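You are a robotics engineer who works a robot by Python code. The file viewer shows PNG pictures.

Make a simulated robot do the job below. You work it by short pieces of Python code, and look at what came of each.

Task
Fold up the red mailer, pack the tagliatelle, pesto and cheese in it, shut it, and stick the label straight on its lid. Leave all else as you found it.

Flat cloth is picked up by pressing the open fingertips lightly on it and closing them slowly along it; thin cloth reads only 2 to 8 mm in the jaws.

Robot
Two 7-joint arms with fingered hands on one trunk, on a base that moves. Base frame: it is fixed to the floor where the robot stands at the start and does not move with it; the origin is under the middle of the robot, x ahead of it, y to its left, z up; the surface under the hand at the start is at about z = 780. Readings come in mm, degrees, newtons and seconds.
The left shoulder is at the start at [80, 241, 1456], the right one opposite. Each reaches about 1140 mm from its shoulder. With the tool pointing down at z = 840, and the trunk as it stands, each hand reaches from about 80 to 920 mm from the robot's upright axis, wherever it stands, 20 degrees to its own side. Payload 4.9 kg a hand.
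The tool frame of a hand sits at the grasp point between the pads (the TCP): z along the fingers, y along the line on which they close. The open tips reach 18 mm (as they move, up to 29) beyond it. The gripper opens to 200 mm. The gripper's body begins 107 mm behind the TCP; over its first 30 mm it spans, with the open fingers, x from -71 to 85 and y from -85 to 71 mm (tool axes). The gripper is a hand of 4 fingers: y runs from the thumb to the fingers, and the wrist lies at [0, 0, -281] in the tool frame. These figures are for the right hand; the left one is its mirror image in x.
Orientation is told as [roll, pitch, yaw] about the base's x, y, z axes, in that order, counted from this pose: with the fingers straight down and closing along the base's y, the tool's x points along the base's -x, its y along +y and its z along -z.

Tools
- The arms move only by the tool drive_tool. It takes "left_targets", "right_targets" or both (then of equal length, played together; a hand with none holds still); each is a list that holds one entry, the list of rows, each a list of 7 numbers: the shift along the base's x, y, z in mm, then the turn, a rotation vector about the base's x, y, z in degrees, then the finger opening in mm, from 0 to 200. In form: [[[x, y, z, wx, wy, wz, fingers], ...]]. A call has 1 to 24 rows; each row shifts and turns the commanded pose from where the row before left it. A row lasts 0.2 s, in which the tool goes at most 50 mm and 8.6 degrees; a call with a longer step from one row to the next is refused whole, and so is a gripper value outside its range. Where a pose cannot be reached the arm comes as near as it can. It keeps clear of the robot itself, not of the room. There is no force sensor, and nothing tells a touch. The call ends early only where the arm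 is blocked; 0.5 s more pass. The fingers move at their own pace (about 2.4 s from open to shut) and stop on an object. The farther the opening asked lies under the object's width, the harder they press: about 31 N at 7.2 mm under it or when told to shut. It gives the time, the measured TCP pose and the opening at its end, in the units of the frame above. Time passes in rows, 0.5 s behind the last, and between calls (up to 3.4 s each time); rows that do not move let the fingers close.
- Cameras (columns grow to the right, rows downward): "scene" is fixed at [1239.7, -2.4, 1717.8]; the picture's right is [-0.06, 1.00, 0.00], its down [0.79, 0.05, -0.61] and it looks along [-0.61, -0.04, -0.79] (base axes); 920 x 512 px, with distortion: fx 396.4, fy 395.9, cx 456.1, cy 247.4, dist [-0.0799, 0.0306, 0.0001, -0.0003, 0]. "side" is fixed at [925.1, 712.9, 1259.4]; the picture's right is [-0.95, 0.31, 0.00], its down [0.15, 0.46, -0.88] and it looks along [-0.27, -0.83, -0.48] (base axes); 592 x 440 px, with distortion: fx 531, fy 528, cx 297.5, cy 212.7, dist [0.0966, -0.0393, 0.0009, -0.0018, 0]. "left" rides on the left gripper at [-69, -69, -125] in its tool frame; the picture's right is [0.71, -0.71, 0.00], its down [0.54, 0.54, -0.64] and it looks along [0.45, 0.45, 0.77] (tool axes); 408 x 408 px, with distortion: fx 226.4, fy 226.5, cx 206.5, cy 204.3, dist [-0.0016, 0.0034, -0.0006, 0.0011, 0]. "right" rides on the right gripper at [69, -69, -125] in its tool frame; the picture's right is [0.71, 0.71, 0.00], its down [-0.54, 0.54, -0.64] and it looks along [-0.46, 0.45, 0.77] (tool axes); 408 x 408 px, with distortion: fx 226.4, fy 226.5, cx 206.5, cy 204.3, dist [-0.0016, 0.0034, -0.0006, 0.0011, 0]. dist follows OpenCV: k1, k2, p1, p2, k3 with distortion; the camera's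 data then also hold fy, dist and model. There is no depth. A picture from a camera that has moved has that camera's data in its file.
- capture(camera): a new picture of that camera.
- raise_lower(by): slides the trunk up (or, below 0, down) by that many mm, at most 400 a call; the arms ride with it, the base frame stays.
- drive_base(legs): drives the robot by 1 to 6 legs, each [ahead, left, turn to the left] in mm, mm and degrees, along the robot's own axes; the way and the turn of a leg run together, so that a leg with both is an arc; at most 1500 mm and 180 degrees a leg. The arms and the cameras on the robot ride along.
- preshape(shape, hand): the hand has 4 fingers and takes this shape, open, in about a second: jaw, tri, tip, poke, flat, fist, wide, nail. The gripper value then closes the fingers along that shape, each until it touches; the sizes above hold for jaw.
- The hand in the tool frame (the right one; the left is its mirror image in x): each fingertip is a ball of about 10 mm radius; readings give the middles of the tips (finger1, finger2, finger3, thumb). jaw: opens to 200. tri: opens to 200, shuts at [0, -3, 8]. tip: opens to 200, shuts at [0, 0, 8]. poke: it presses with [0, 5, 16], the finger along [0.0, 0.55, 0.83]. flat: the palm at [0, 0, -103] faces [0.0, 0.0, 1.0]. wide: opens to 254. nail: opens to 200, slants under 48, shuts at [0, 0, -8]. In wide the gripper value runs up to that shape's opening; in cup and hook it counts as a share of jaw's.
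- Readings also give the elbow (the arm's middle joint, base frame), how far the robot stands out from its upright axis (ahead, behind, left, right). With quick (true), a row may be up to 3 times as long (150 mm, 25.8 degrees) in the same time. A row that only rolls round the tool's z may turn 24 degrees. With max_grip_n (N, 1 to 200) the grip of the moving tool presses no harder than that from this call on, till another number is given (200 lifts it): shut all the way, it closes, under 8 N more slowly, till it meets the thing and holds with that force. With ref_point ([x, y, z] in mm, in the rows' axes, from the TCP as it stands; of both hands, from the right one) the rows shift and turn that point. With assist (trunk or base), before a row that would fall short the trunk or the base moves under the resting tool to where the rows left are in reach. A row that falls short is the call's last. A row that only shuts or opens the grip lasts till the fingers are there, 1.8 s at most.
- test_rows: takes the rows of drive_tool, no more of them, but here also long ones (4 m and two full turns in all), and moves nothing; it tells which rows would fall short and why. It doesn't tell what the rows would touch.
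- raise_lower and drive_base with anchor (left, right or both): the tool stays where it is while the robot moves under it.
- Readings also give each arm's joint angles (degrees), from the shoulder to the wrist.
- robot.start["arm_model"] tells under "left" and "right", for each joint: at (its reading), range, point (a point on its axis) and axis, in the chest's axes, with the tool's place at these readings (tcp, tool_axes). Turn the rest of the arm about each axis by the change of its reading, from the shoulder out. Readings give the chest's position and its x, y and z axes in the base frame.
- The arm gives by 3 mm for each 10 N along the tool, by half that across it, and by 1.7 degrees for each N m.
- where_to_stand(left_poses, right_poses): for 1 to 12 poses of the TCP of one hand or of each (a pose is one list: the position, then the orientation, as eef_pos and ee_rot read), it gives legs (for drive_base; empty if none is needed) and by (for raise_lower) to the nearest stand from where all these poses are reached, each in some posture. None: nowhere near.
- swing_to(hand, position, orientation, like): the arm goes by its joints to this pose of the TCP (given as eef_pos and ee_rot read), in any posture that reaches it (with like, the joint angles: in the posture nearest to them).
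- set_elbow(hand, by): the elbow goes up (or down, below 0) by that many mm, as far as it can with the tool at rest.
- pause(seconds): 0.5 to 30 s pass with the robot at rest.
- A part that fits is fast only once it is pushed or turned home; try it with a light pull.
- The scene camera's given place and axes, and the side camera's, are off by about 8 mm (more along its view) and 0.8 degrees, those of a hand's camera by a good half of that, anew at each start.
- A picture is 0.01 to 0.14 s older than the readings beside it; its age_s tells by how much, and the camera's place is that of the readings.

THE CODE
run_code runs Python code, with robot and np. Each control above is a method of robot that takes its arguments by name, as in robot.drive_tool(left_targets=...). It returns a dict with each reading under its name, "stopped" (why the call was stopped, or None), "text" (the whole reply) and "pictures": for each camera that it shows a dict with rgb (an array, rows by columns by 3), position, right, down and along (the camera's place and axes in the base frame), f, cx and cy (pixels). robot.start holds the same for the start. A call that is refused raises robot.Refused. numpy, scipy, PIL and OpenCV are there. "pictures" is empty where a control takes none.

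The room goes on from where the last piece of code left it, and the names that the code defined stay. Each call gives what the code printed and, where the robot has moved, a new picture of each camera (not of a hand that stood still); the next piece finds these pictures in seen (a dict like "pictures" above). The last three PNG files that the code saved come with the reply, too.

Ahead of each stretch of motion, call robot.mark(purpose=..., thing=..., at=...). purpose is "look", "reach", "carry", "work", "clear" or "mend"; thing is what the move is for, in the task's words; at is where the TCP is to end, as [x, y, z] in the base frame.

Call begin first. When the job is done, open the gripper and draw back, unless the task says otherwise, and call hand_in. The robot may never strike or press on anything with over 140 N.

Request:
begin()

```text
The code runs in /workdir/runs/start0.
time_s: 0.0
left_eef_pos: [666.5, 235.8, 1004.7]
left_ee_rot: [0.1, 0.1, 0.0]
left_gripper_width: 199.8
left_shape: jaw
left_fingertips: [[-109.6, -0.2, 8.1], [-0.6, 109.1, 8.2], [109.7, -0.6, 7.7], [0.6, -110.2, 8.5]]
left_joint angles: [44.7, 42.4, -65.3, 102.3, 42.7, -115.5, 125.1]
left_elbow: [330.9, 437.3, 1138.2]
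right_eef_pos: [637.3, -333.3, 898.7]
right_ee_rot: [0.0, 0.1, 0.0]
right_gripper_width: 200.0
right_shape: jaw
right_fingertips: [[109.2, -0.1, 7.9], [0.3, 109.0, 7.4], [-108.9, -0.1, 7.5], [-0.2, -110.4, 7.3]]
right_joint angles: [33.7, 19.2, -30.4, 98.7, 10.5, -114.9, -90.3]
right_elbow: [241.3, -323.0, 1046.3]
trunk travel left (down, up): [-474.0, 366.0]
robot x, y, heading: [-2.9, 0.6, 0.2]
stands out: [787.0, 300.0, 525.0, 454.0]
chest position: [6.7, -0.0, 1456.2]
chest axes: [[1.0, 0.0, -0.0042], [0.0, 1.0, -0.0001], [0.0042, 0.0001, 1.0]]
at 0 s; pictures: scene, right, left, side
```

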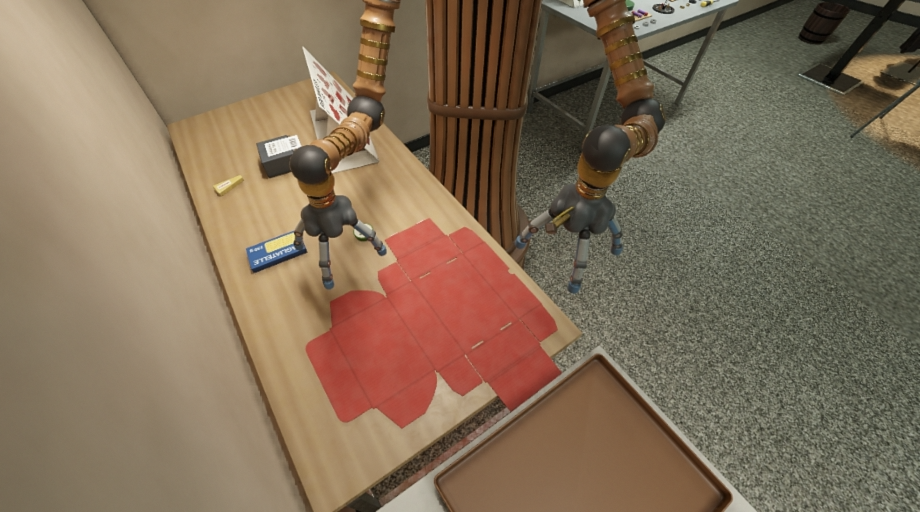

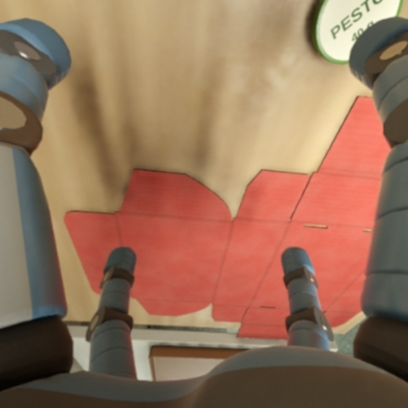

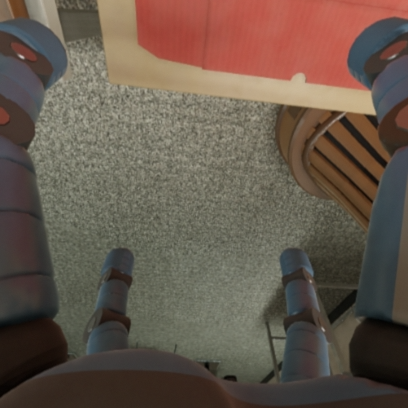

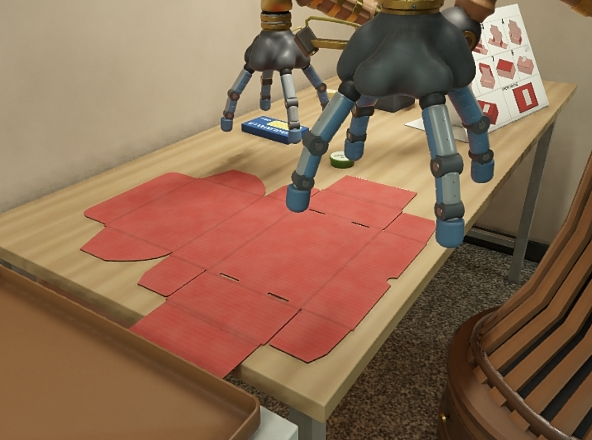

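```python
import numpy as np, cv2, os
from PIL import Image
print(robot.start.keys())
for k,v in robot.start.items():
    if k not in ('pictures','text'): print(k, v)
for c,p in robot.start['pictures'].items():
    print(c, {k:(v if k!='rgb' else v.shape) for k,v in p.items()})
print(os.getcwd(), os.listdir('.'))
P=robot.start['pictures']
Image.fromarray(P['scene']['rgb']).crop((160,20,620,460)).resize((1380,1320),Image.LANCZOS).save('a.png')
Image.fromarray(P['side']['rgb']).resize((1480,1100),Image.LANCZOS).save('b.png')
Image.fromarray(P['side']['rgb']).crop((440,0,570,140)).resize((1040,1120),Image.LANCZOS).save('c.png')
```

```text
dict_keys(['stopped', 'text', 'time_s', 'left_eef_pos', 'left_ee_rot', 'left_gripper_width', 'left_shape', 'left_fingertips', 'left_joint angles', 'left_elbow', 'right_eef_pos', 'right_ee_rot', 'right_gripper_width', 'right_shape', 'right_fingertips', 'right_joint angles', 'right_elbow', 'trunk travel left (down, up)', 'robot x, y, heading', 'stands out', 'chest position', 'chest axes', 'pictures', 'arm_model'])
stopped None
time_s 0.0
left_eef_pos [666.5, 235.8, 1004.7]
left_ee_rot [0.1, 0.1, 0.0]
left_gripper_width 199.8
left_shape jaw
left_fingertips [[-109.6, -0.2, 8.1], [-0.6, 109.1, 8.2], [109.7, -0.6, 7.7], [0.6, -110.2, 8.5]]
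left_joint angles [44.7, 42.4, -65.3, 102.3, 42.7, -115.5, 125.1]
left_elbow [330.9, 437.3, 1138.2]
right_eef_pos [637.3, -333.3, 898.7]
right_ee_rot [0.0, 0.1, 0.0]
right_gripper_width 200.0
right_shape jaw
right_fingertips [[109.2, -0.1, 7.9], [0.3, 109.0, 7.4], [-108.9, -0.1, 7.5], [-0.2, -110.4, 7.3]]
right_joint angles [33.7, 19.2, -30.4, 98.7, 10.5, -114.9, -90.3]
right_elbow [241.3, -323.0, 1046.3]
trunk travel left (down, up) [-474.0, 366.0]
robot x, y, heading [-2.9, 0.6, 0.2]
stands out [787.0, 300.0, 525.0, 454.0]
chest position [6.7, -0.0, 1456.2]
chest axes [[1.0, 0.0, -0.0042], [0.0, 1.0, -0.0001], [0.0042, 0.0001, 1.0]]
arm_model {'left': {'at': [44.72, 42.39, -65.27, 102.32, 42.68, -115.52, 125.13], 'range': [[-107.0, 107.0], [-66.0, 124.0], [-147.0, 147.0], [2.0, 147.0], [-164.0, 164.0], [-115.0, 115.0], [-172.0, 172.0]], 'point': [[73.4, 240.8, 110.8], [73.8, 240.8, 0.5], [138.5, 304.4, -98.3], [325.0, 435.3, -317.0], [449.1, 382.1, -286.7], [655.4, 236.3, -164.2], [655.9, 236.3, -234.2]], 'axis': [[-0.0042, -0.0001, 1.0], [0.7037, -0.7105, 0.0029], [-0.4822, -0.4745, 0.7365], [-0.1796, -0.7693, -0.6132], [-0.7348, 0.5193, -0.4363], [-0.5754, -0.8179, -0.0043], [-0.0075, -0.0001, 1.0]], 'slides': [False, False, False, False, False, False, False], 'tcp': [657.5, 236.3, -444.9], 'tool_axes': [[-1.0, 0.0, -0.0075], [0.0, 1.0, 0.0001], [0.0075, 0.0001, -1.0]]}, 'right': {'at': [33.74, 19.17, -30.35, 98.75, 10.54, -114.9, -90.3], 'range': [[-107.0, 107.0], [-66.0, 124.0], [-147.0, 147.0], [2.0, 147.0], [-164.0, 164.0], [-115.0, 115.0], [-172.0, 172.0]], 'point': [[73.4, -241.1, 110.7], [73.8, -241.1, 0.4], [111.0, -265.6, -126.1], [237.4, -324.0, -409.5], [374.2, -332.2, -389.8], [627.9, -333.5, -269.8], [628.4, -333.5, -339.8]], 'axis': [[0.0042, 0.0001, -1.0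], [-0.5554, -0.8316, -0.0024], [0.2771, -0.1823, -0.9434], [-0.0831, -0.9827, 0.1655], [0.904, -0.0044, 0.4276], [-0.0049, -1.0, 0.0001], [0.0073, -0.0001, -1.0]], 'slides': [False, False, False, False, False, False, False], 'tcp': [630.0, -333.5, -550.5], 'tool_axes': [[-1.0, -0.0002, -0.0073], [-0.0002, 1.0, -0.0001], [0.0073, -0.0001, -1.0]]}}
scene {'position': array([1239.7,   -2.4, 1717.8]), 'right': array([-0.0626,  0.998 ,  0.    ]), 'down': array([ 0.7923,  0.0497, -0.6081]), 'along': array([-0.6069, -0.0381, -0.7938]), 'f': 396.4, 'cx': 456.1, 'cy': 247.4, 'fy': 395.9, 'dist': array([-0.0799,  0.0306,  0.0001, -0.0003,  0.    ]), 'model': 'radial', 'age_s': 0.039, 'rgb': (512, 920, 3)}
right {'position': array([ 568.7, -403. , 1025.3]), 'right': array([-0.7078,  0.7065,  0.0008]), 'down': array([0.5413, 0.5416, 0.643 ]), 'along': array([ 0.4539,  0.4556, -0.7658]), 'f': 226.4, 'cx': 206.5, 'cy': 204.3, 'fy': 226.5, 'dist': array([-0.0016,  0.0034, -0.0006,  0.0011,  0.    ]), 'model': 'radial', 'age_s': 0.056, 'rgb': (408, 408, 3)}
left {'position': array([ 736. ,  167.7, 1130.3]), 'right': array([-7.083e-01, -7.059e-01,  7.000e-04]), 'down': array([-0.5394,  0.542 ,  0.6444]), 'along': array([-0.4553,  0.4561, -0.7647]), 'f': 226.4, 'cx': 206.5, 'cy': 204.3, 'fy': 226.5, 'dist': array([-0.0016,  0.0034, -0.0006,  0.0011,  0.    ]), 'model': 'radial', 'age_s': 0.042, 'rgb': (408, 408, 3)}
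side {'position': array([ 925.1,  712.9, 1259.4]), 'right': array([-0.95  ,  0.3122,  0.    ]), 'down': array([ 0.1502,  0.457 , -0.8767]), 'along': array([-0.2737, -0.8329, -0.481 ]), 'f': 531.0, 'cx': 297.5, 'cy': 212.7, 'fy': 528.0, 'dist': array([ 0.0966, -0.0393,  0.0009, -0.0018,  0.    ]), 'model': 'radial', 'age_s': 0.025, 'rgb': (440, 592, 3)}
/workdir/runs/start0 ['now.json', '.link', '.new', '.mark', '.shown', 'printed.txt', 'pics']
at 0 s; pictures: a.png, b.png, c.png
```

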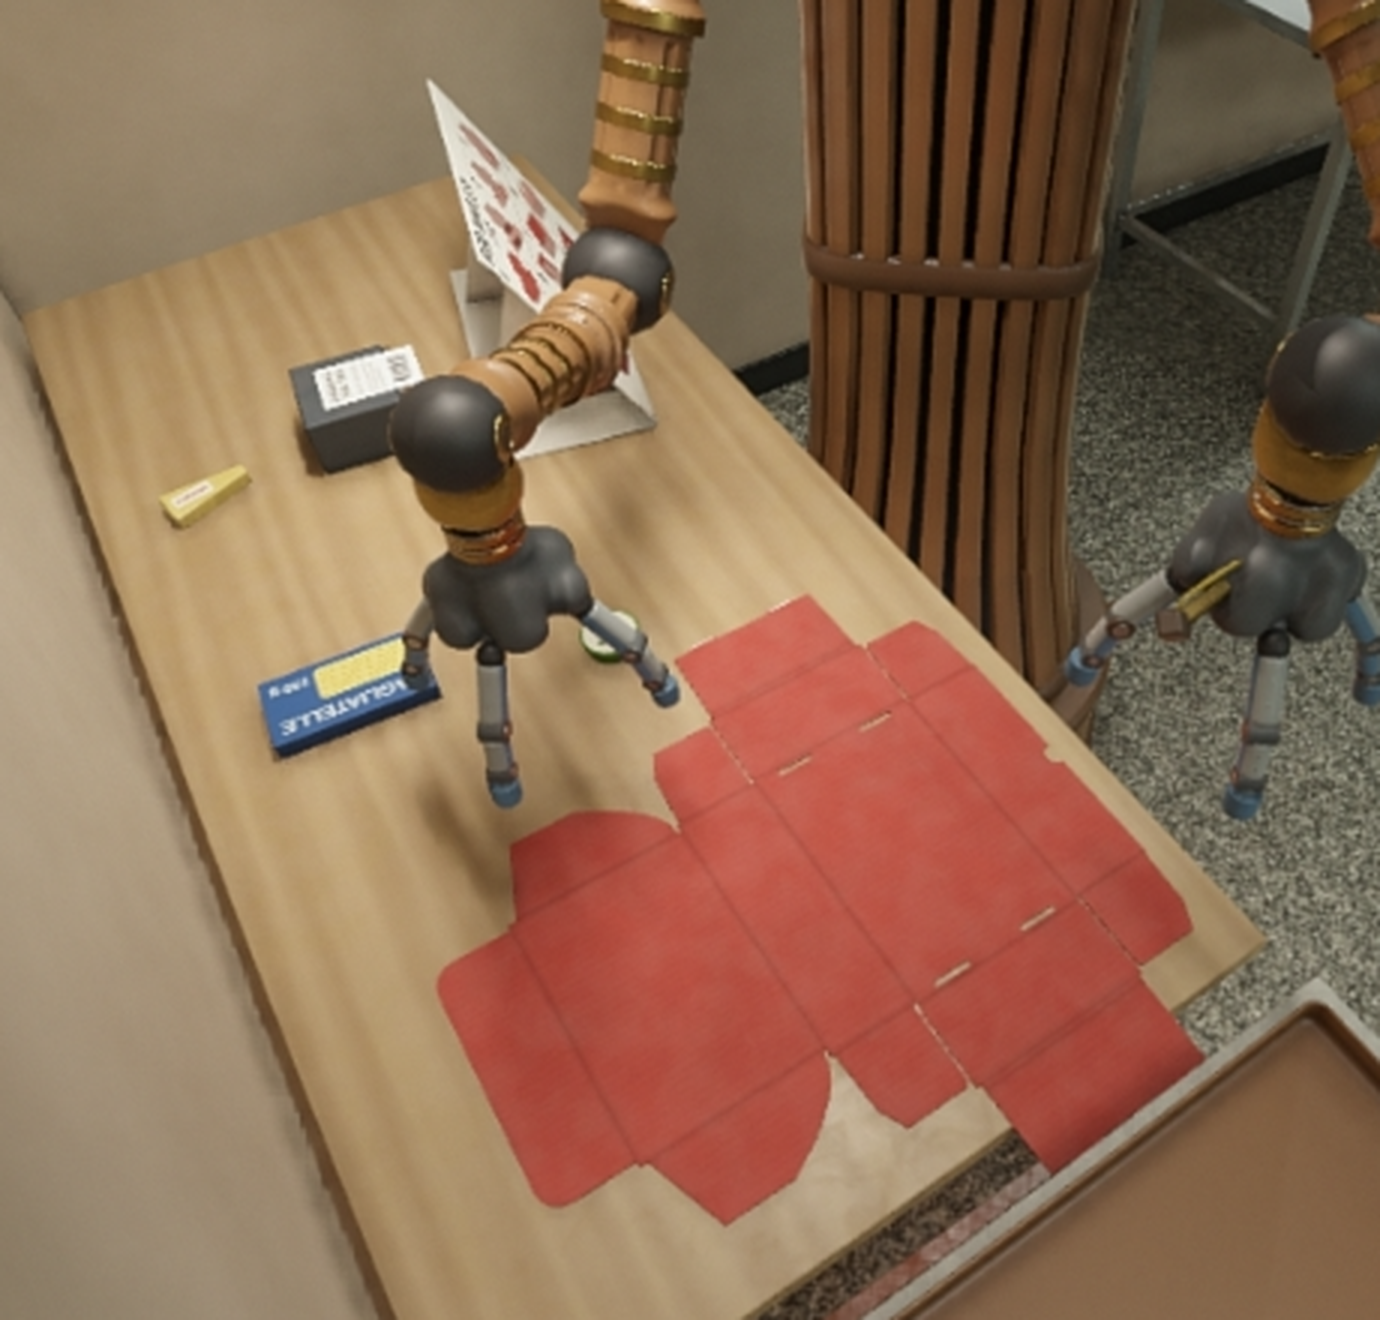

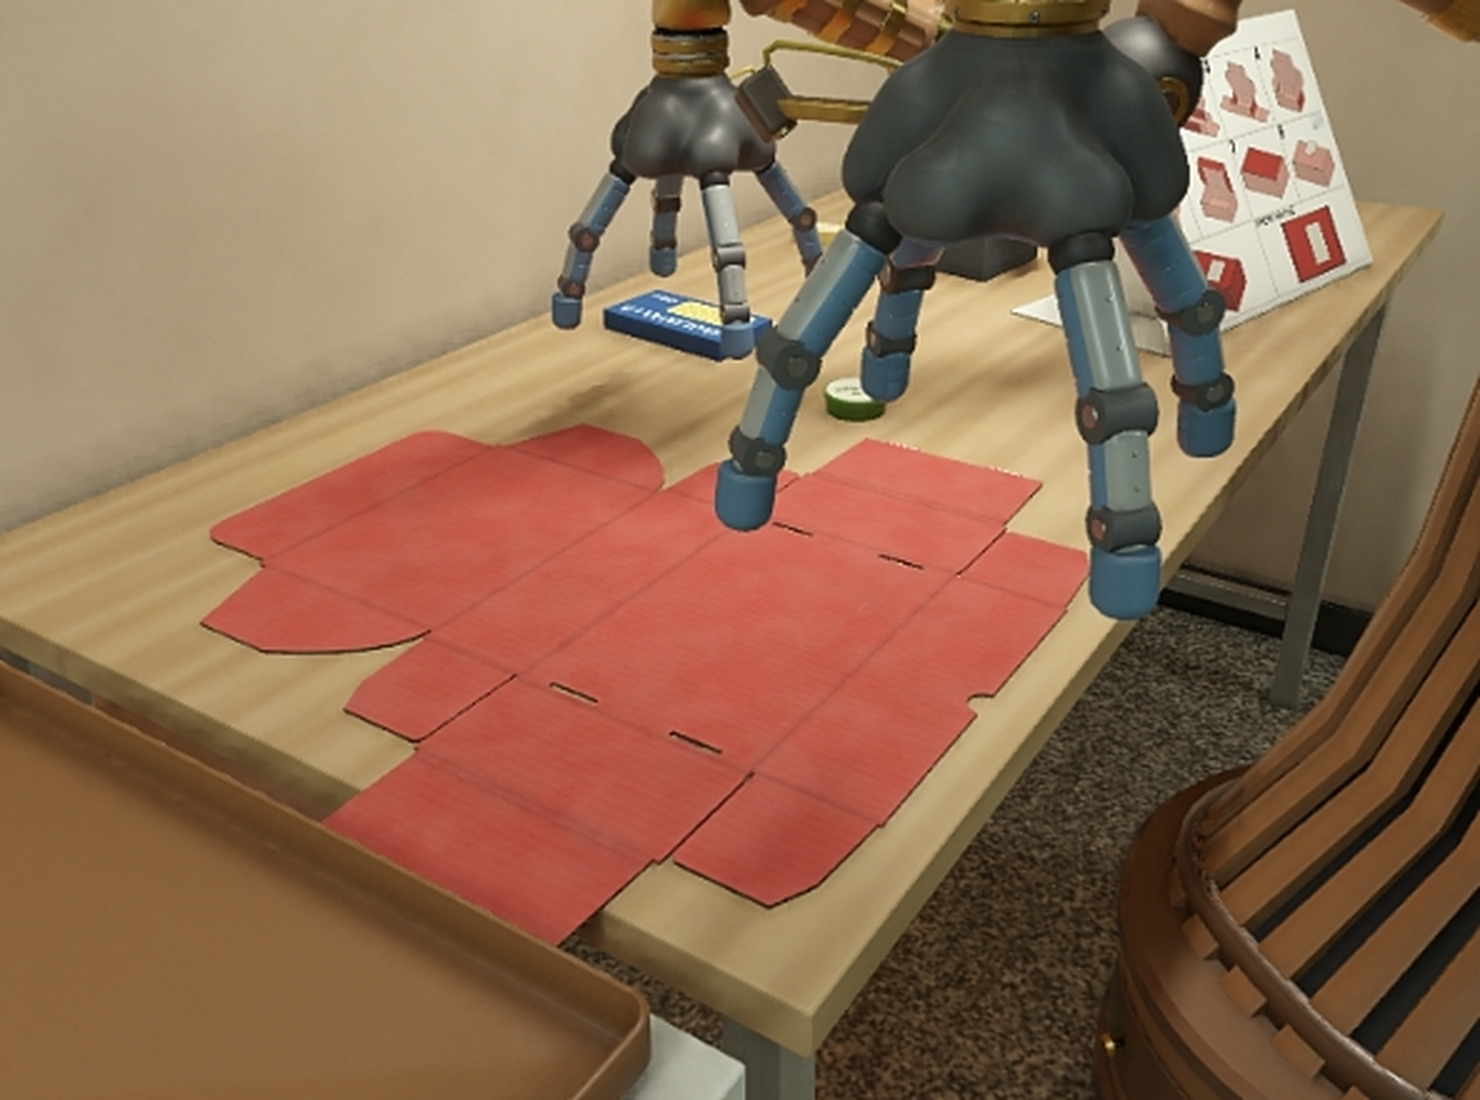

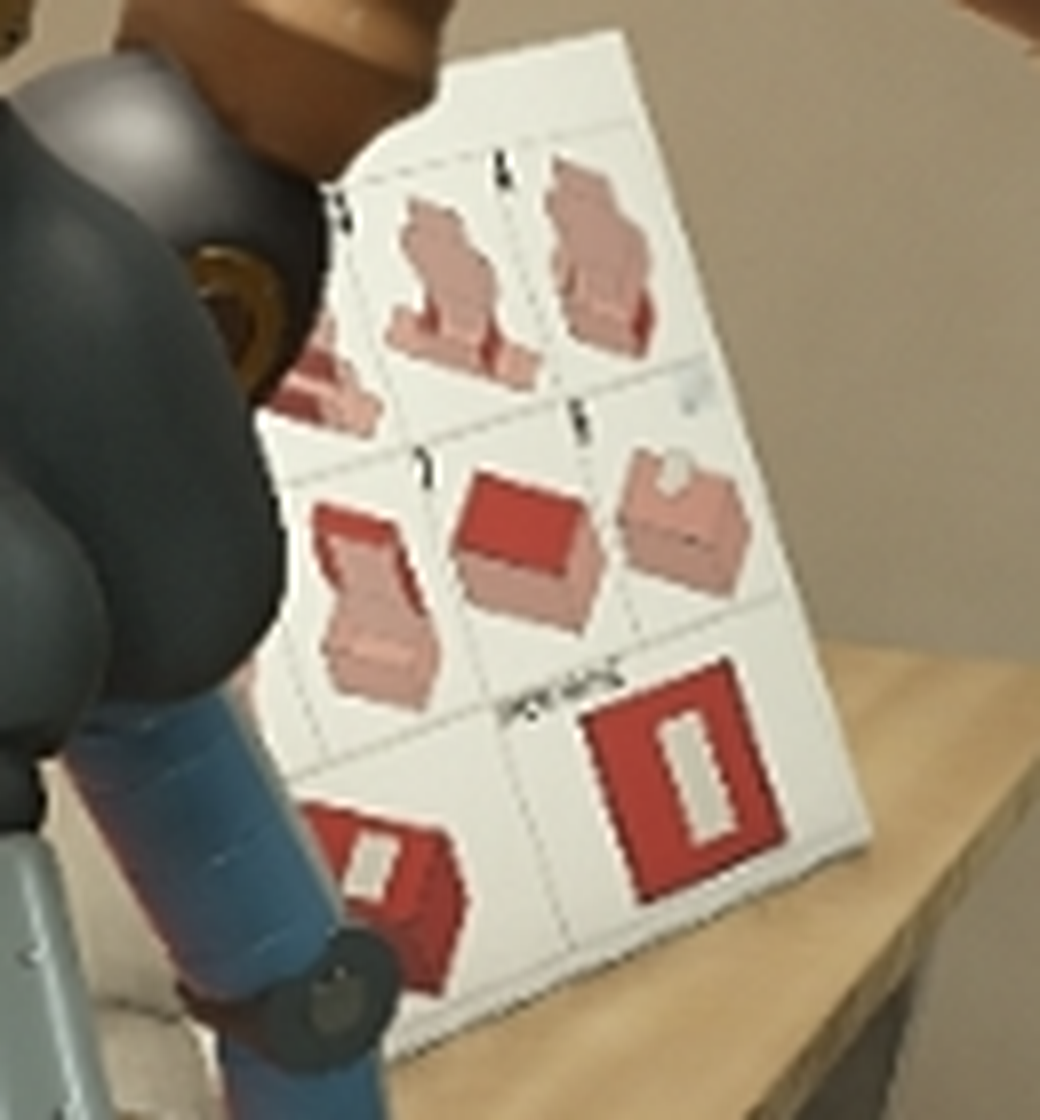

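```python
from scipy.spatial.transform import Rotation as Rot
from PIL import ImageDraw
def camK(p): return np.array([[p['f'],0,p['cx']],[0,p['fy'],p['cy']],[0,0,1.]])
def camR(p): return np.array([p['right'],p['down'],p['along']],float)
def proj(p,X):
    X=np.asarray(X,float); sh=X.shape[:-1]; X=X.reshape(-1,3)
    c=(X-p['position'])@camR(p).T
    x=c[:,0]/c[:,2]; y=c[:,1]/c[:,2]; k1,k2,p1,p2,k3=p['dist']
    r2=x*x+y*y; d=1+k1*r2+k2*r2*r2+k3*r2**3
    xd=x*d+2*p1*x*y+p2*(r2+2*x*x); yd=y*d+p1*(r2+2*y*y)+2*p2*x*y
    uv=np.stack([p['f']*xd+p['cx'],p['fy']*yd+p['cy']],-1)
    uv[(c[:,2]<=1)|(r2>3.5)]=-1e4
    return uv.reshape(sh+(2,))
def ray(p,uv):
    uv=np.asarray(uv,float).reshape(-1,1,2)
    n=cv2.undistortPointsIter(uv,camK(p),np.asarray(p['dist'],float),None,None,(3,50,1e-9)).reshape(-1,2)
    d=np.c_[n,np.ones(len(n))]@camR(p)
    return d/np.linalg.norm(d,axis=1,keepdims=True)
def onz(p,uv,z):
    d=ray(p,uv); t=(z-p['position'][2])/d[:,2]
    return np.squeeze(p['position']+d*t[:,None])
def tri(obs):
    A=np.zeros((3,3)); b=np.zeros(3)
    for p,uv in obs:
        d=ray(p,uv)[0]; M=np.eye(3)-np.outer(d,d); A+=M; b+=M@p['position']
    X=np.linalg.solve(A,b)
    return X,[np.round(proj(p,X)-uv,1) for p,uv in obs]
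def planeview(p,O,ex,ey,w,h,s=1.0):
    # pixel (c,r) -> O+ex*c/s+ey*r/s
    c,r=np.meshgrid(np.arange(int(w*s))/s,np.arange(int(h*s))/s)
    X=np.asarray(O,float)+c[...,None]*np.asarray(ex,float)+r[...,None]*np.asarray(ey,float)
    uv=proj(p,X).astype(np.float32)
    return cv2.remap(p['rgb'],uv[...,0],uv[...,1],cv2.INTER_CUBIC)
S0=robot.start['pictures']
sc,sd=S0['scene'],S0['side']
def a2s(u,v): return ((u+.5)/3-.5+160,(v+.5)/3-.5+20)
def b2s(u,v): return ((u+.5)/2.5-.5,(v+.5)/2.5-.5)
pairs={'tablecorner':((1267,940),(812,1015)),'slot1':((953,973),(574,692)),'slot2':((1038,917),(695,742)),'slot3':((795,767),(793,529)),'slot4':((875,721),(901,562)),
'innerR_front':((808,594),(1042,482)),'innerR_back':((675,660),(866,438)),'wingLtip':((726,1224),(201,623)),'earLback':((908,1128),(344,709)),'notch':((1048,752),(972,700))}
for k,(a,b) in pairs.items():
    X,e=tri([(sc,a2s(*a)),(sd,b2s(*b))]); print(k,X.round(1),e, onz(sc,a2s(*a),781).round(1), onz(sd,b2s(*b),781).round(1))
im=planeview(sc,[1300,500,781],[0,-1,0],[-1,0,0],1700,1600,0.8)
Image.fromarray(im).save('a.png')
```

```text
tablecorner [761.8 302.6 754.6] [array([-0.3, -2.2]), array([-4.,  3.])] [781.1 294.3 781. ] [764.7 321.6 781. ]
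slot1 [815.4  25.3 764.6] [array([-0.1, -1.4]), array([-1.9,  1.2])] [826.4  25.2 781. ] [815.7  45.8 781. ]
slot2 [757.6  98.6 764.5] [array([-0.1, -1.5]), array([-2.1,  1.5])] [770.2  97.1 781. ] [759.4 116.8 781. ]
slot3 [ 612.  -132.4  764.9] [array([ 0.1, -1.7]), array([-2. ,  1.5])] [ 628.4 -129.8  781. ] [ 616.5 -109.3  781. ]
slot4 [553.3 -59.3 765. ] [array([ 0.1, -1.6]), array([-2. ,  1.5])] [570.4 -58.3 781. ] [559.8 -38.2 781. ]
innerR_front [ 390.5 -142.5  766. ] [array([ 0.2, -1.6]), array([-2. ,  1.5])] [ 410.5 -140.3  781. ] [ 399.6 -121.5  781. ]
innerR_back [ 491.9 -269.7  766.4] [array([ 0.1, -1.1]), array([-1.2,  0.9])] [ 507.5 -265.2  781. ] [ 500.4 -244.5  781. ]
wingLtip [1034.3 -139.5  763.2] [array([-0. , -0.1]), array([-0.1,  0. ])] [1038.3 -136.9  781. ] [1030.3 -109.1  781. ]
earLback [951.   -5.9 763.1] [array([-0.1, -0.7]), array([-0.9,  0.5])] [958.   -5.5 781. ] [948.7  19.1 781. ]
notch [580.3 110.9 763.8] [array([ 0.1, -1.2]), array([-1.8,  1.4])] [596.4 108.6 781. ] [588.  129.4 781. ]
at 0 s; pictures: a.png
```

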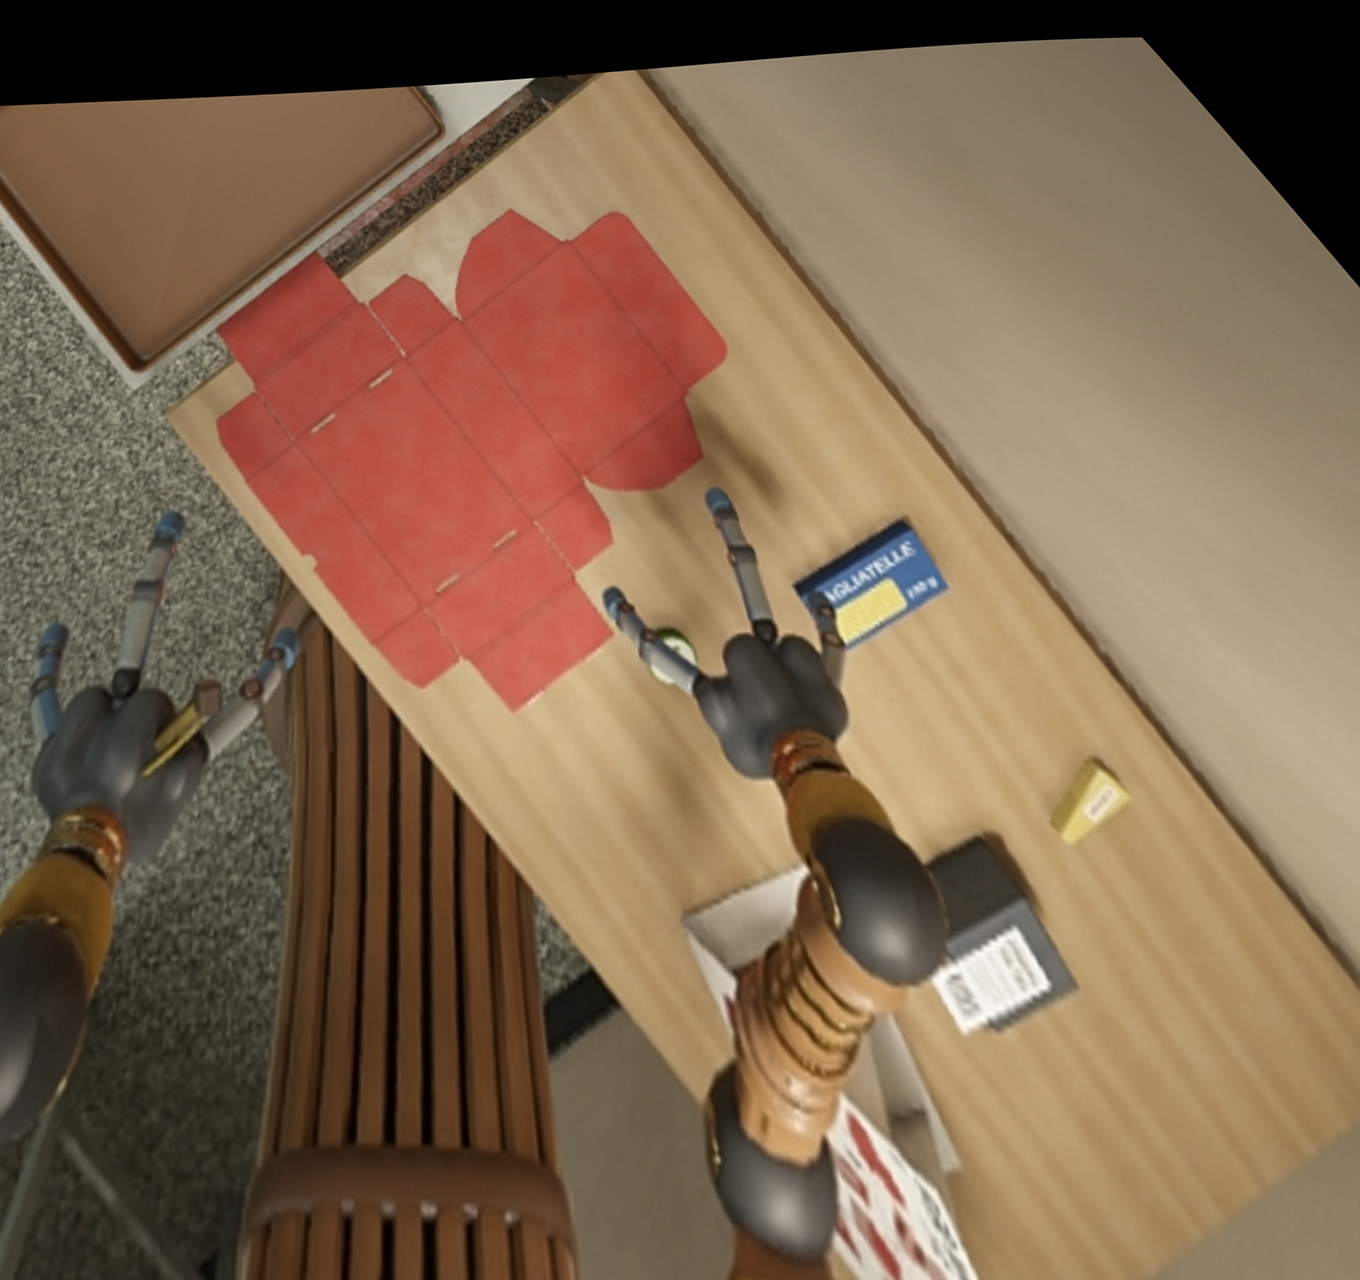

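```python
R0=np.diag([-1.,1,-1])
def Rtool(rpy): return Rot.from_euler('xyz',rpy,degrees=True).as_matrix()@R0
def tipsW(r,h):
    return np.array(r[h+'_eef_pos'])+np.array(r[h+'_fingertips'])@Rtool(r[h+'_ee_rot']).T
def zoom(p,box,s,pts=None,grid=10,name=None,segs=None):
    x0,y0,x1,y1=box
    im=Image.fromarray(p['rgb']).crop(box).resize((int((x1-x0)*s),int((y1-y0)*s)),Image.BICUBIC)
    d=ImageDraw.Draw(im)
    f=lambda u,v:((u-x0+.5)*s-.5,(v-y0+.5)*s-.5)
    if grid:
        for u in range((x0//grid+1)*grid,x1,grid):
            a=f(u,y0)[0]; d.line([(a,0),(a,6)],fill=(255,255,0)); d.text((a-8,8),str(u),fill=(255,255,0))
        for v in range((y0//grid+1)*grid,y1,grid):
            a=f(x0,v)[1]; d.line([(0,a),(6,a)],fill=(255,255,0)); d.text((8,a-5),str(v),fill=(255,255,0))
    if pts is not None:
        for u,v in pts:
            a,b=f(u,v); d.line([(a-5,b),(a+5,b)],fill=(0,255,0)); d.line([(a,b-5),(a,b+5)],fill=(0,255,0))
    if segs is not None:
        for sg in segs:
            if np.min(sg)>-5000: d.line([f(*q) for q in sg],fill=(0,255,255))
    if name: im.save(name)
    return im
st=robot.start
T=np.r_[tipsW(st,'left'),tipsW(st,'right')]
print(T.round(1)); print(proj(sc,T).round(1)); print(proj(sd,T).round(1))
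a=zoom(sc,(280,215,400,305),7,proj(sc,T)); b=zoom(sc,(505,215,635,305),7,proj(sc,T))
im=Image.new('RGB',(a.width+b.width,a.height)); im.paste(a,(0,0)); im.paste(b,(a.width,0)); im.save('a.png')
zoom(sd,(210,80,510,260),5,proj(sd,T),grid=20,name='b.png')
a=zoom(S0['left'],(0,0,408,408),2,proj(S0['left'],T),grid=50); b=zoom(S0['right'],(0,0,408,408),2,proj(S0['right'],T),grid=50)
im=Image.new('RGB',(a.width+b.width,a.height)); im.paste(a,(0,0)); im.paste(b,(a.width,0)); im.save('c.png')
```

```text
[[ 776.1  235.6  996.4]
 [ 667.1  344.9  996.7]
 [ 556.8  235.2  997.2]
 [ 665.9  125.6  996. ]
 [ 528.1 -333.4  891. ]
 [ 637.  -224.3  891.3]
 [ 746.2 -333.4  891. ]
 [ 637.5 -443.7  891.4]]
[[580.1 286. ]
 [621.  248.3]
 [568.8 210.8]
 [526.7 243.4]
 [353.7 219.7]
 [385.6 252.8]
 [334.5 286.1]
 [304.  248.7]]
[[290.5 203.4]
 [435.6 237.4]
 [469.5 175.5]
 [346.2 153.9]
 [320.7 114.4]
 [287.8 136.7]
 [221.3 124.7]
 [259.  104.3]]
at 0 s; pictures: a.png, b.png, c.png
```

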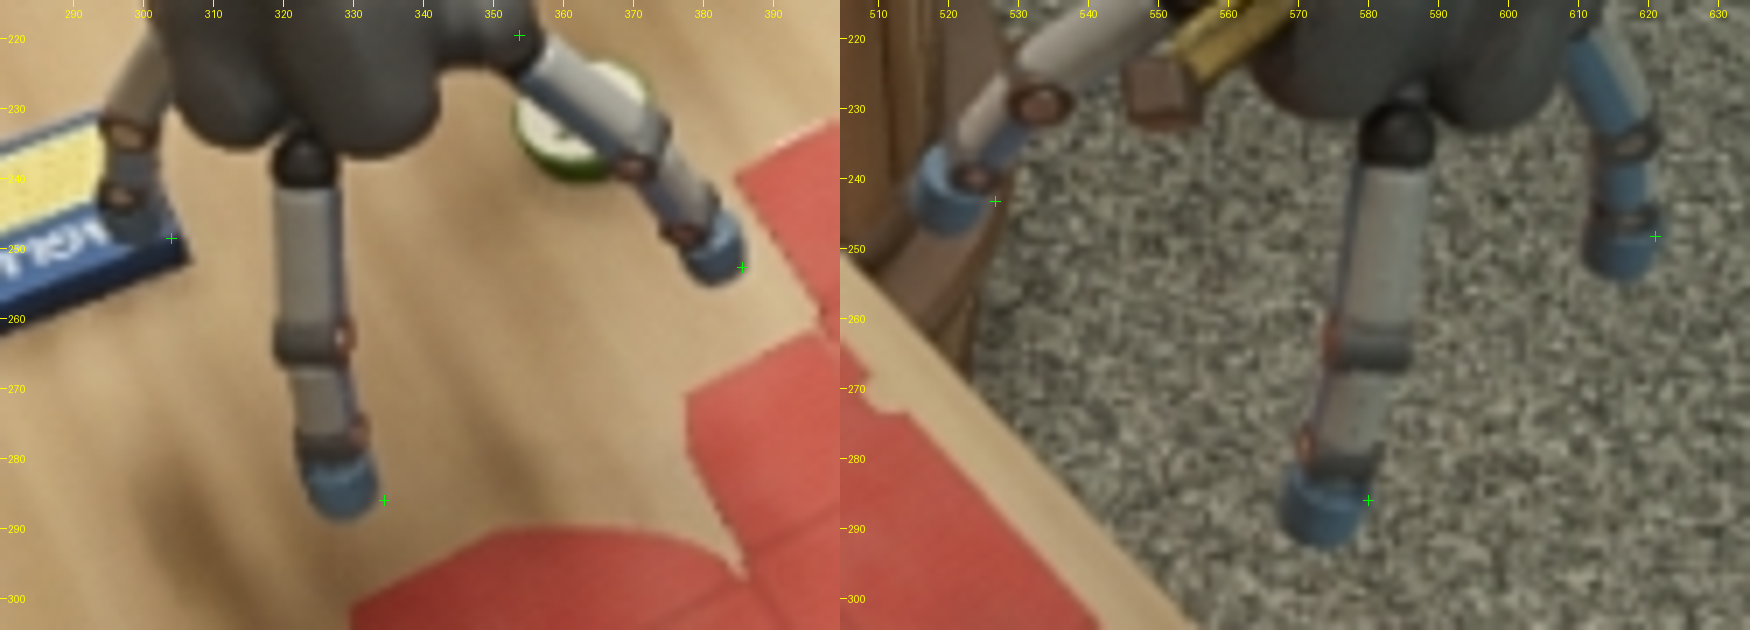

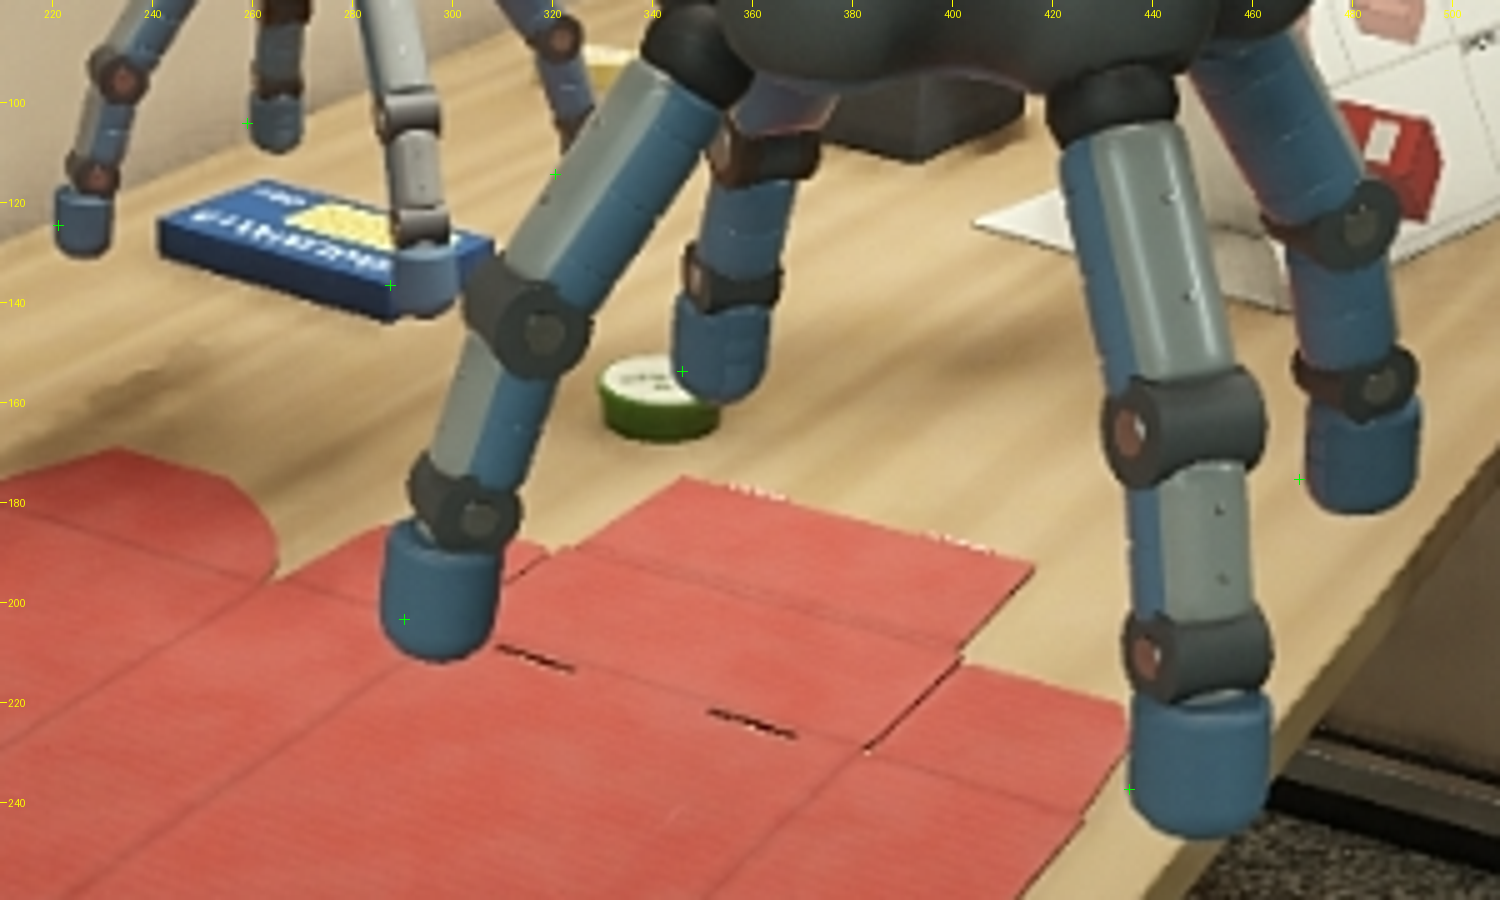

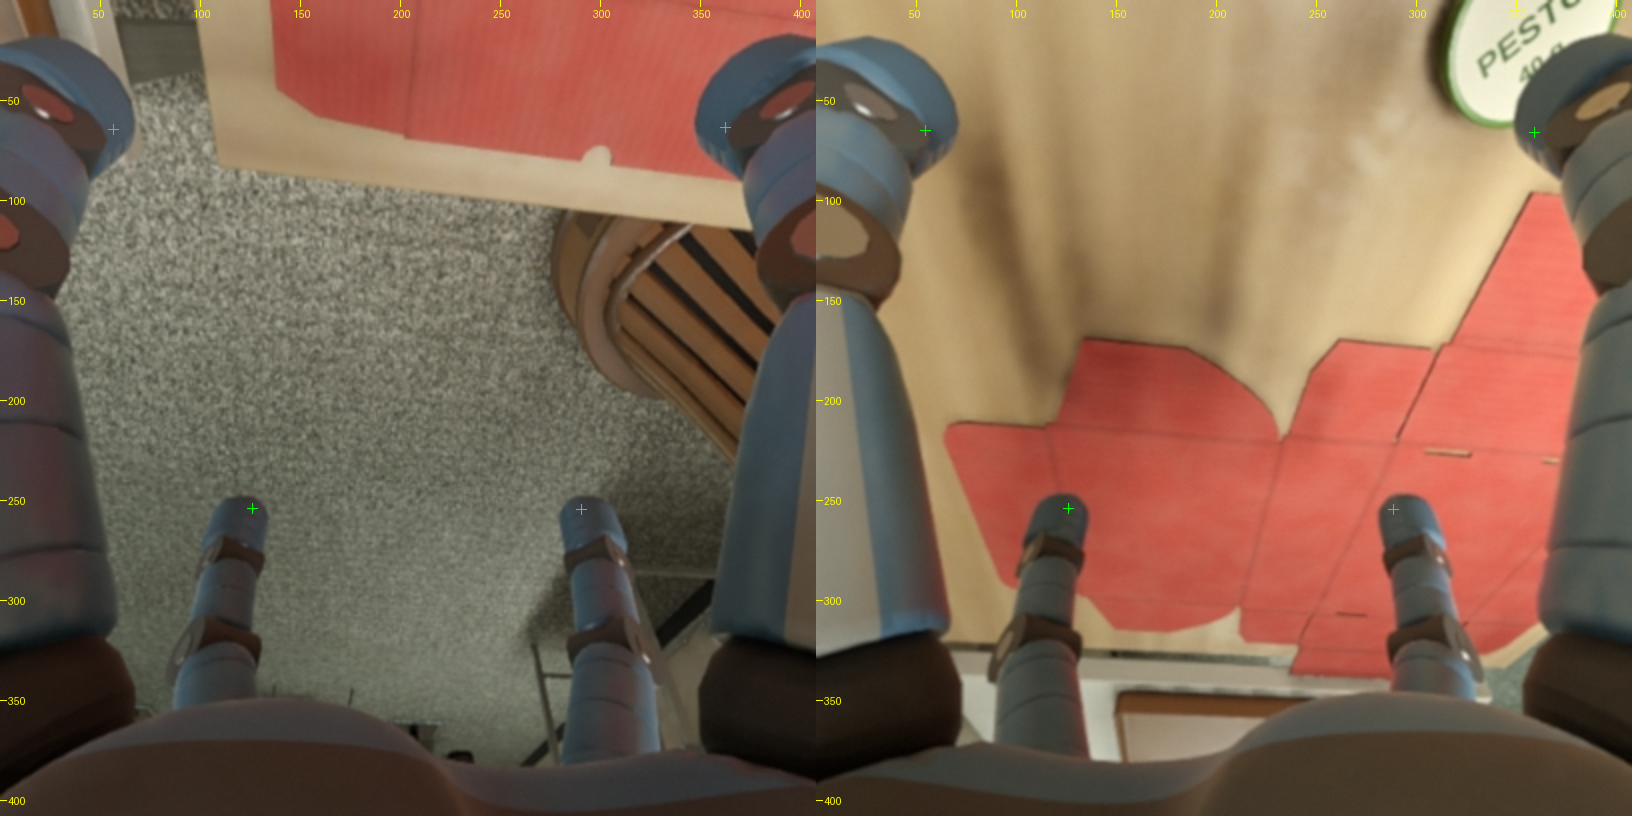

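```python
from scipy.optimize import least_squares
def adj(p,x):
    # correction in camera's own axes: x[:3] mm, x[3:] deg
    q=dict(p); R=camR(p)
    q['position']=p['position']+np.asarray(x[:3])@R
    R2=Rot.from_rotvec(np.radians(x[3:6])).as_matrix()@R
    q['right'],q['down'],q['along']=R2
    return q
def c2(u,v): return ((u+.5)/2-.5,(v+.5)/2-.5)
tipobs=[('scene',0,(573.3,287.7)),('scene',1,(615.9,250.3)),('scene',3,(519.9,243.6)),('scene',5,(381.6,251.1)),('scene',6,(328.4,284.6)),('scene',7,(298.3,245.3)),
('side',0,(297.4,201.2)),('side',1,(449.6,234.2)),('side',2,(482,172)),('side',3,(353.6,151.4)),('side',5,(294.6,137.2)),('side',6,(226.2,126)),('side',7,(264.8,105.6))]
cen=np.r_[[T[:4].mean(0)]*4,[T[4:].mean(0)]*4]; rad=(T-cen)/110
feat={k:{'scene':a2s(*a),'side':b2s(*b)} for k,(a,b) in pairs.items() if k!='tablecorner'}
feat['slot3']['right']=c2(1448-816,453); feat['slot1']['right']=c2(1352-816,614)
feat['innerR_back']['right']=c2(1532-816,192)
feat['wingRtip']={'scene':a2s(510,847),'side':b2s(585,423),'right':c2(1084-816,338)}
feat['notch']={'scene':a2s(1047,746),'side':b2s(975,697),'left':c2(600,146)}
feat['tablecorner']={'scene':a2s(1267,940),'side':b2s(812,1015),'left':c2(219,166)}
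feat['earFL1']={'scene':a2s(1193,930),'side':b2s(771,905),'left':c2(276,89)}
feat['lidRback']={'scene':a2s(679,831),'side':b2s(662,490),'right':c2(1281-816,441)}
names=list(feat); cams=['scene','side','left','right']
def res(x):
    C={c:adj(S0[c],x[6*i:6*i+6]) for i,c in enumerate(cams)}
    z=x[24]; dr=x[25]; r=[]
    for c,i,uv in tipobs: r+=list((proj(C[c],T[i]+rad[i]*dr)-uv)/1.0)
    for j,k in enumerate(names):
        X=[x[26+2*j],x[27+2*j],z-(2 if k=='tablecorner' else 0)]
        for c,uv in feat[k].items(): r+=list((proj(C[c],X)-uv)/0.6)
    r+=list(x[0:3]/6)+list(x[3:6]/.6)+list(x[6:9]/6)+list(x[9:12]/.6)+list(x[12:15]/3)+list(x[15:18]/.35)+list(x[18:21]/3)+list(x[21:24]/.35)
    r+=[(z-782)/10,dr/3]
    return np.array(r)
x0=np.r_[np.zeros(24),782,0,np.concatenate([onz(sc,feat[k]['scene'],782)[:2] for k in names])]
s=least_squares(res,x0,loss='soft_l1'); x=s.x
print(x[:24].reshape(4,6).round(2),x[24:26]); print(res(x).round(1))
print(np.sqrt(np.diag(np.linalg.inv(s.jac.T@s.jac)))[:26].round(2))
CAL={c:x[6*i:6*i+6].copy() for i,c in enumerate(cams)}
F={k:x[26+2*j:28+2*j] for j,k in enumerate(names)}; print({k:v.round(1) for k,v in F.items()})
def cal(d): return {c:adj(p,CAL[c]) for c,p in d.items()}
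C0=cal(S0); ZB=x[24]
O=(F['slot1']+F['slot2']+F['slot3']+F['slot4'])/4
eu=(F['slot3']+F['slot4']-F['slot1']-F['slot2']); eu/=np.linalg.norm(eu); ev=np.array([-eu[1],eu[0]])
print(O,eu,ev,np.degrees(np.arctan2(ev[1],ev[0])))
EU=np.r_[eu,0];EV=np.r_[ev,0];OB=np.r_[O,ZB]
for c,n in (('scene','a.png'),('side','b.png')):
    Image.fromarray(planeview(C0[c],OB-360*EU+480*EV,EU,-EV,720,720,2)).save(n)
```

```text
[[ 5.87 -0.12 -4.    0.09 -0.42  0.83]
 [-5.81  6.95  4.14 -0.44  0.44 -0.34]
 [ 2.25  1.39  1.8   0.19 -0.03 -0.27]
 [-0.08 -0.42  8.97 -0.16  0.23 -0.15]] [780.57569775   2.58230533]
[-0.   0.3 -0.2 -0.2  0.   0.1 -0.   0.1  0.3 -0.1 -0.   0.5  0.2  0.
 -0.5  0.6  0.  -0.2  0.4 -0.2  0.2  0.3  0.2 -0.1 -0.1 -0.4 -0.3 -0.1
  0.2  0.6 -0.4 -0.1 -0.6  0.6  0.4  0.3  0.1 -0.8 -0.3  0.3 -0.1 -0.
  0.1  0.3  0.1 -0.2  0.   0.2  0.1 -0.1 -0.8 -0.2  0.5 -0.2 -0.1  0.2
  0.2  0.4  0.2 -0.4  0.2  0.1  0.  -0.3 -0.4  4.6  0.1 -0.7 -0.1  0.3
  0.1 -1.1 -0.5  0.4 -0.1  0.   1.1 -0.6 -0.4 -0.4 -0.1  0.2  0.3 -0.4
 -0.   0.5  0.3 -0.3 -0.  -0.4 -2.5  0.2  0.5 -0.3  1.  -0.  -0.7  0.2
 -0.7  1.4 -1.   1.2  0.7 -0.7  0.7 -0.6  0.7  0.5  0.6  0.6 -0.1 -0.8
 -0.  -0.1  3.  -0.5  0.7 -0.4 -0.1  0.9]
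[6.16 4.24 3.01 0.24 0.33 0.16 1.89 1.46 3.17 0.11 0.13 0.15 2.5  2.24
 2.28 0.35 0.3  0.31 2.03 2.02 2.23 0.23 0.31 0.26 1.22 0.76]
{'slot1': array([827. ,  41.8]), 'slot2': array([770.7, 113.2]), 'slot3': array([ 629.3, -114.6]), 'slot4': array([572.4, -43.2]), 'innerR_front': array([ 413.6, -126.4]), 'innerR_back': array([ 512.1, -252. ]), 'wingLtip': array([1041.9, -118.4]), 'earLback': array([959.6,  12.6]), 'notch': array([597.6, 122.8]), 'wingRtip': array([ 735.8, -361.5]), 'tablecorner': array([775.5, 315.9]), 'earFL1': array([771.7, 249.6]), 'lidRback': array([ 707.9, -211.7])}
[699.85644674  -0.71684504] [-0.78470619 -0.61986789] [ 0.61986789 -0.78470619] -51.693512363647734
at 0 s; pictures: a.png, b.png
```

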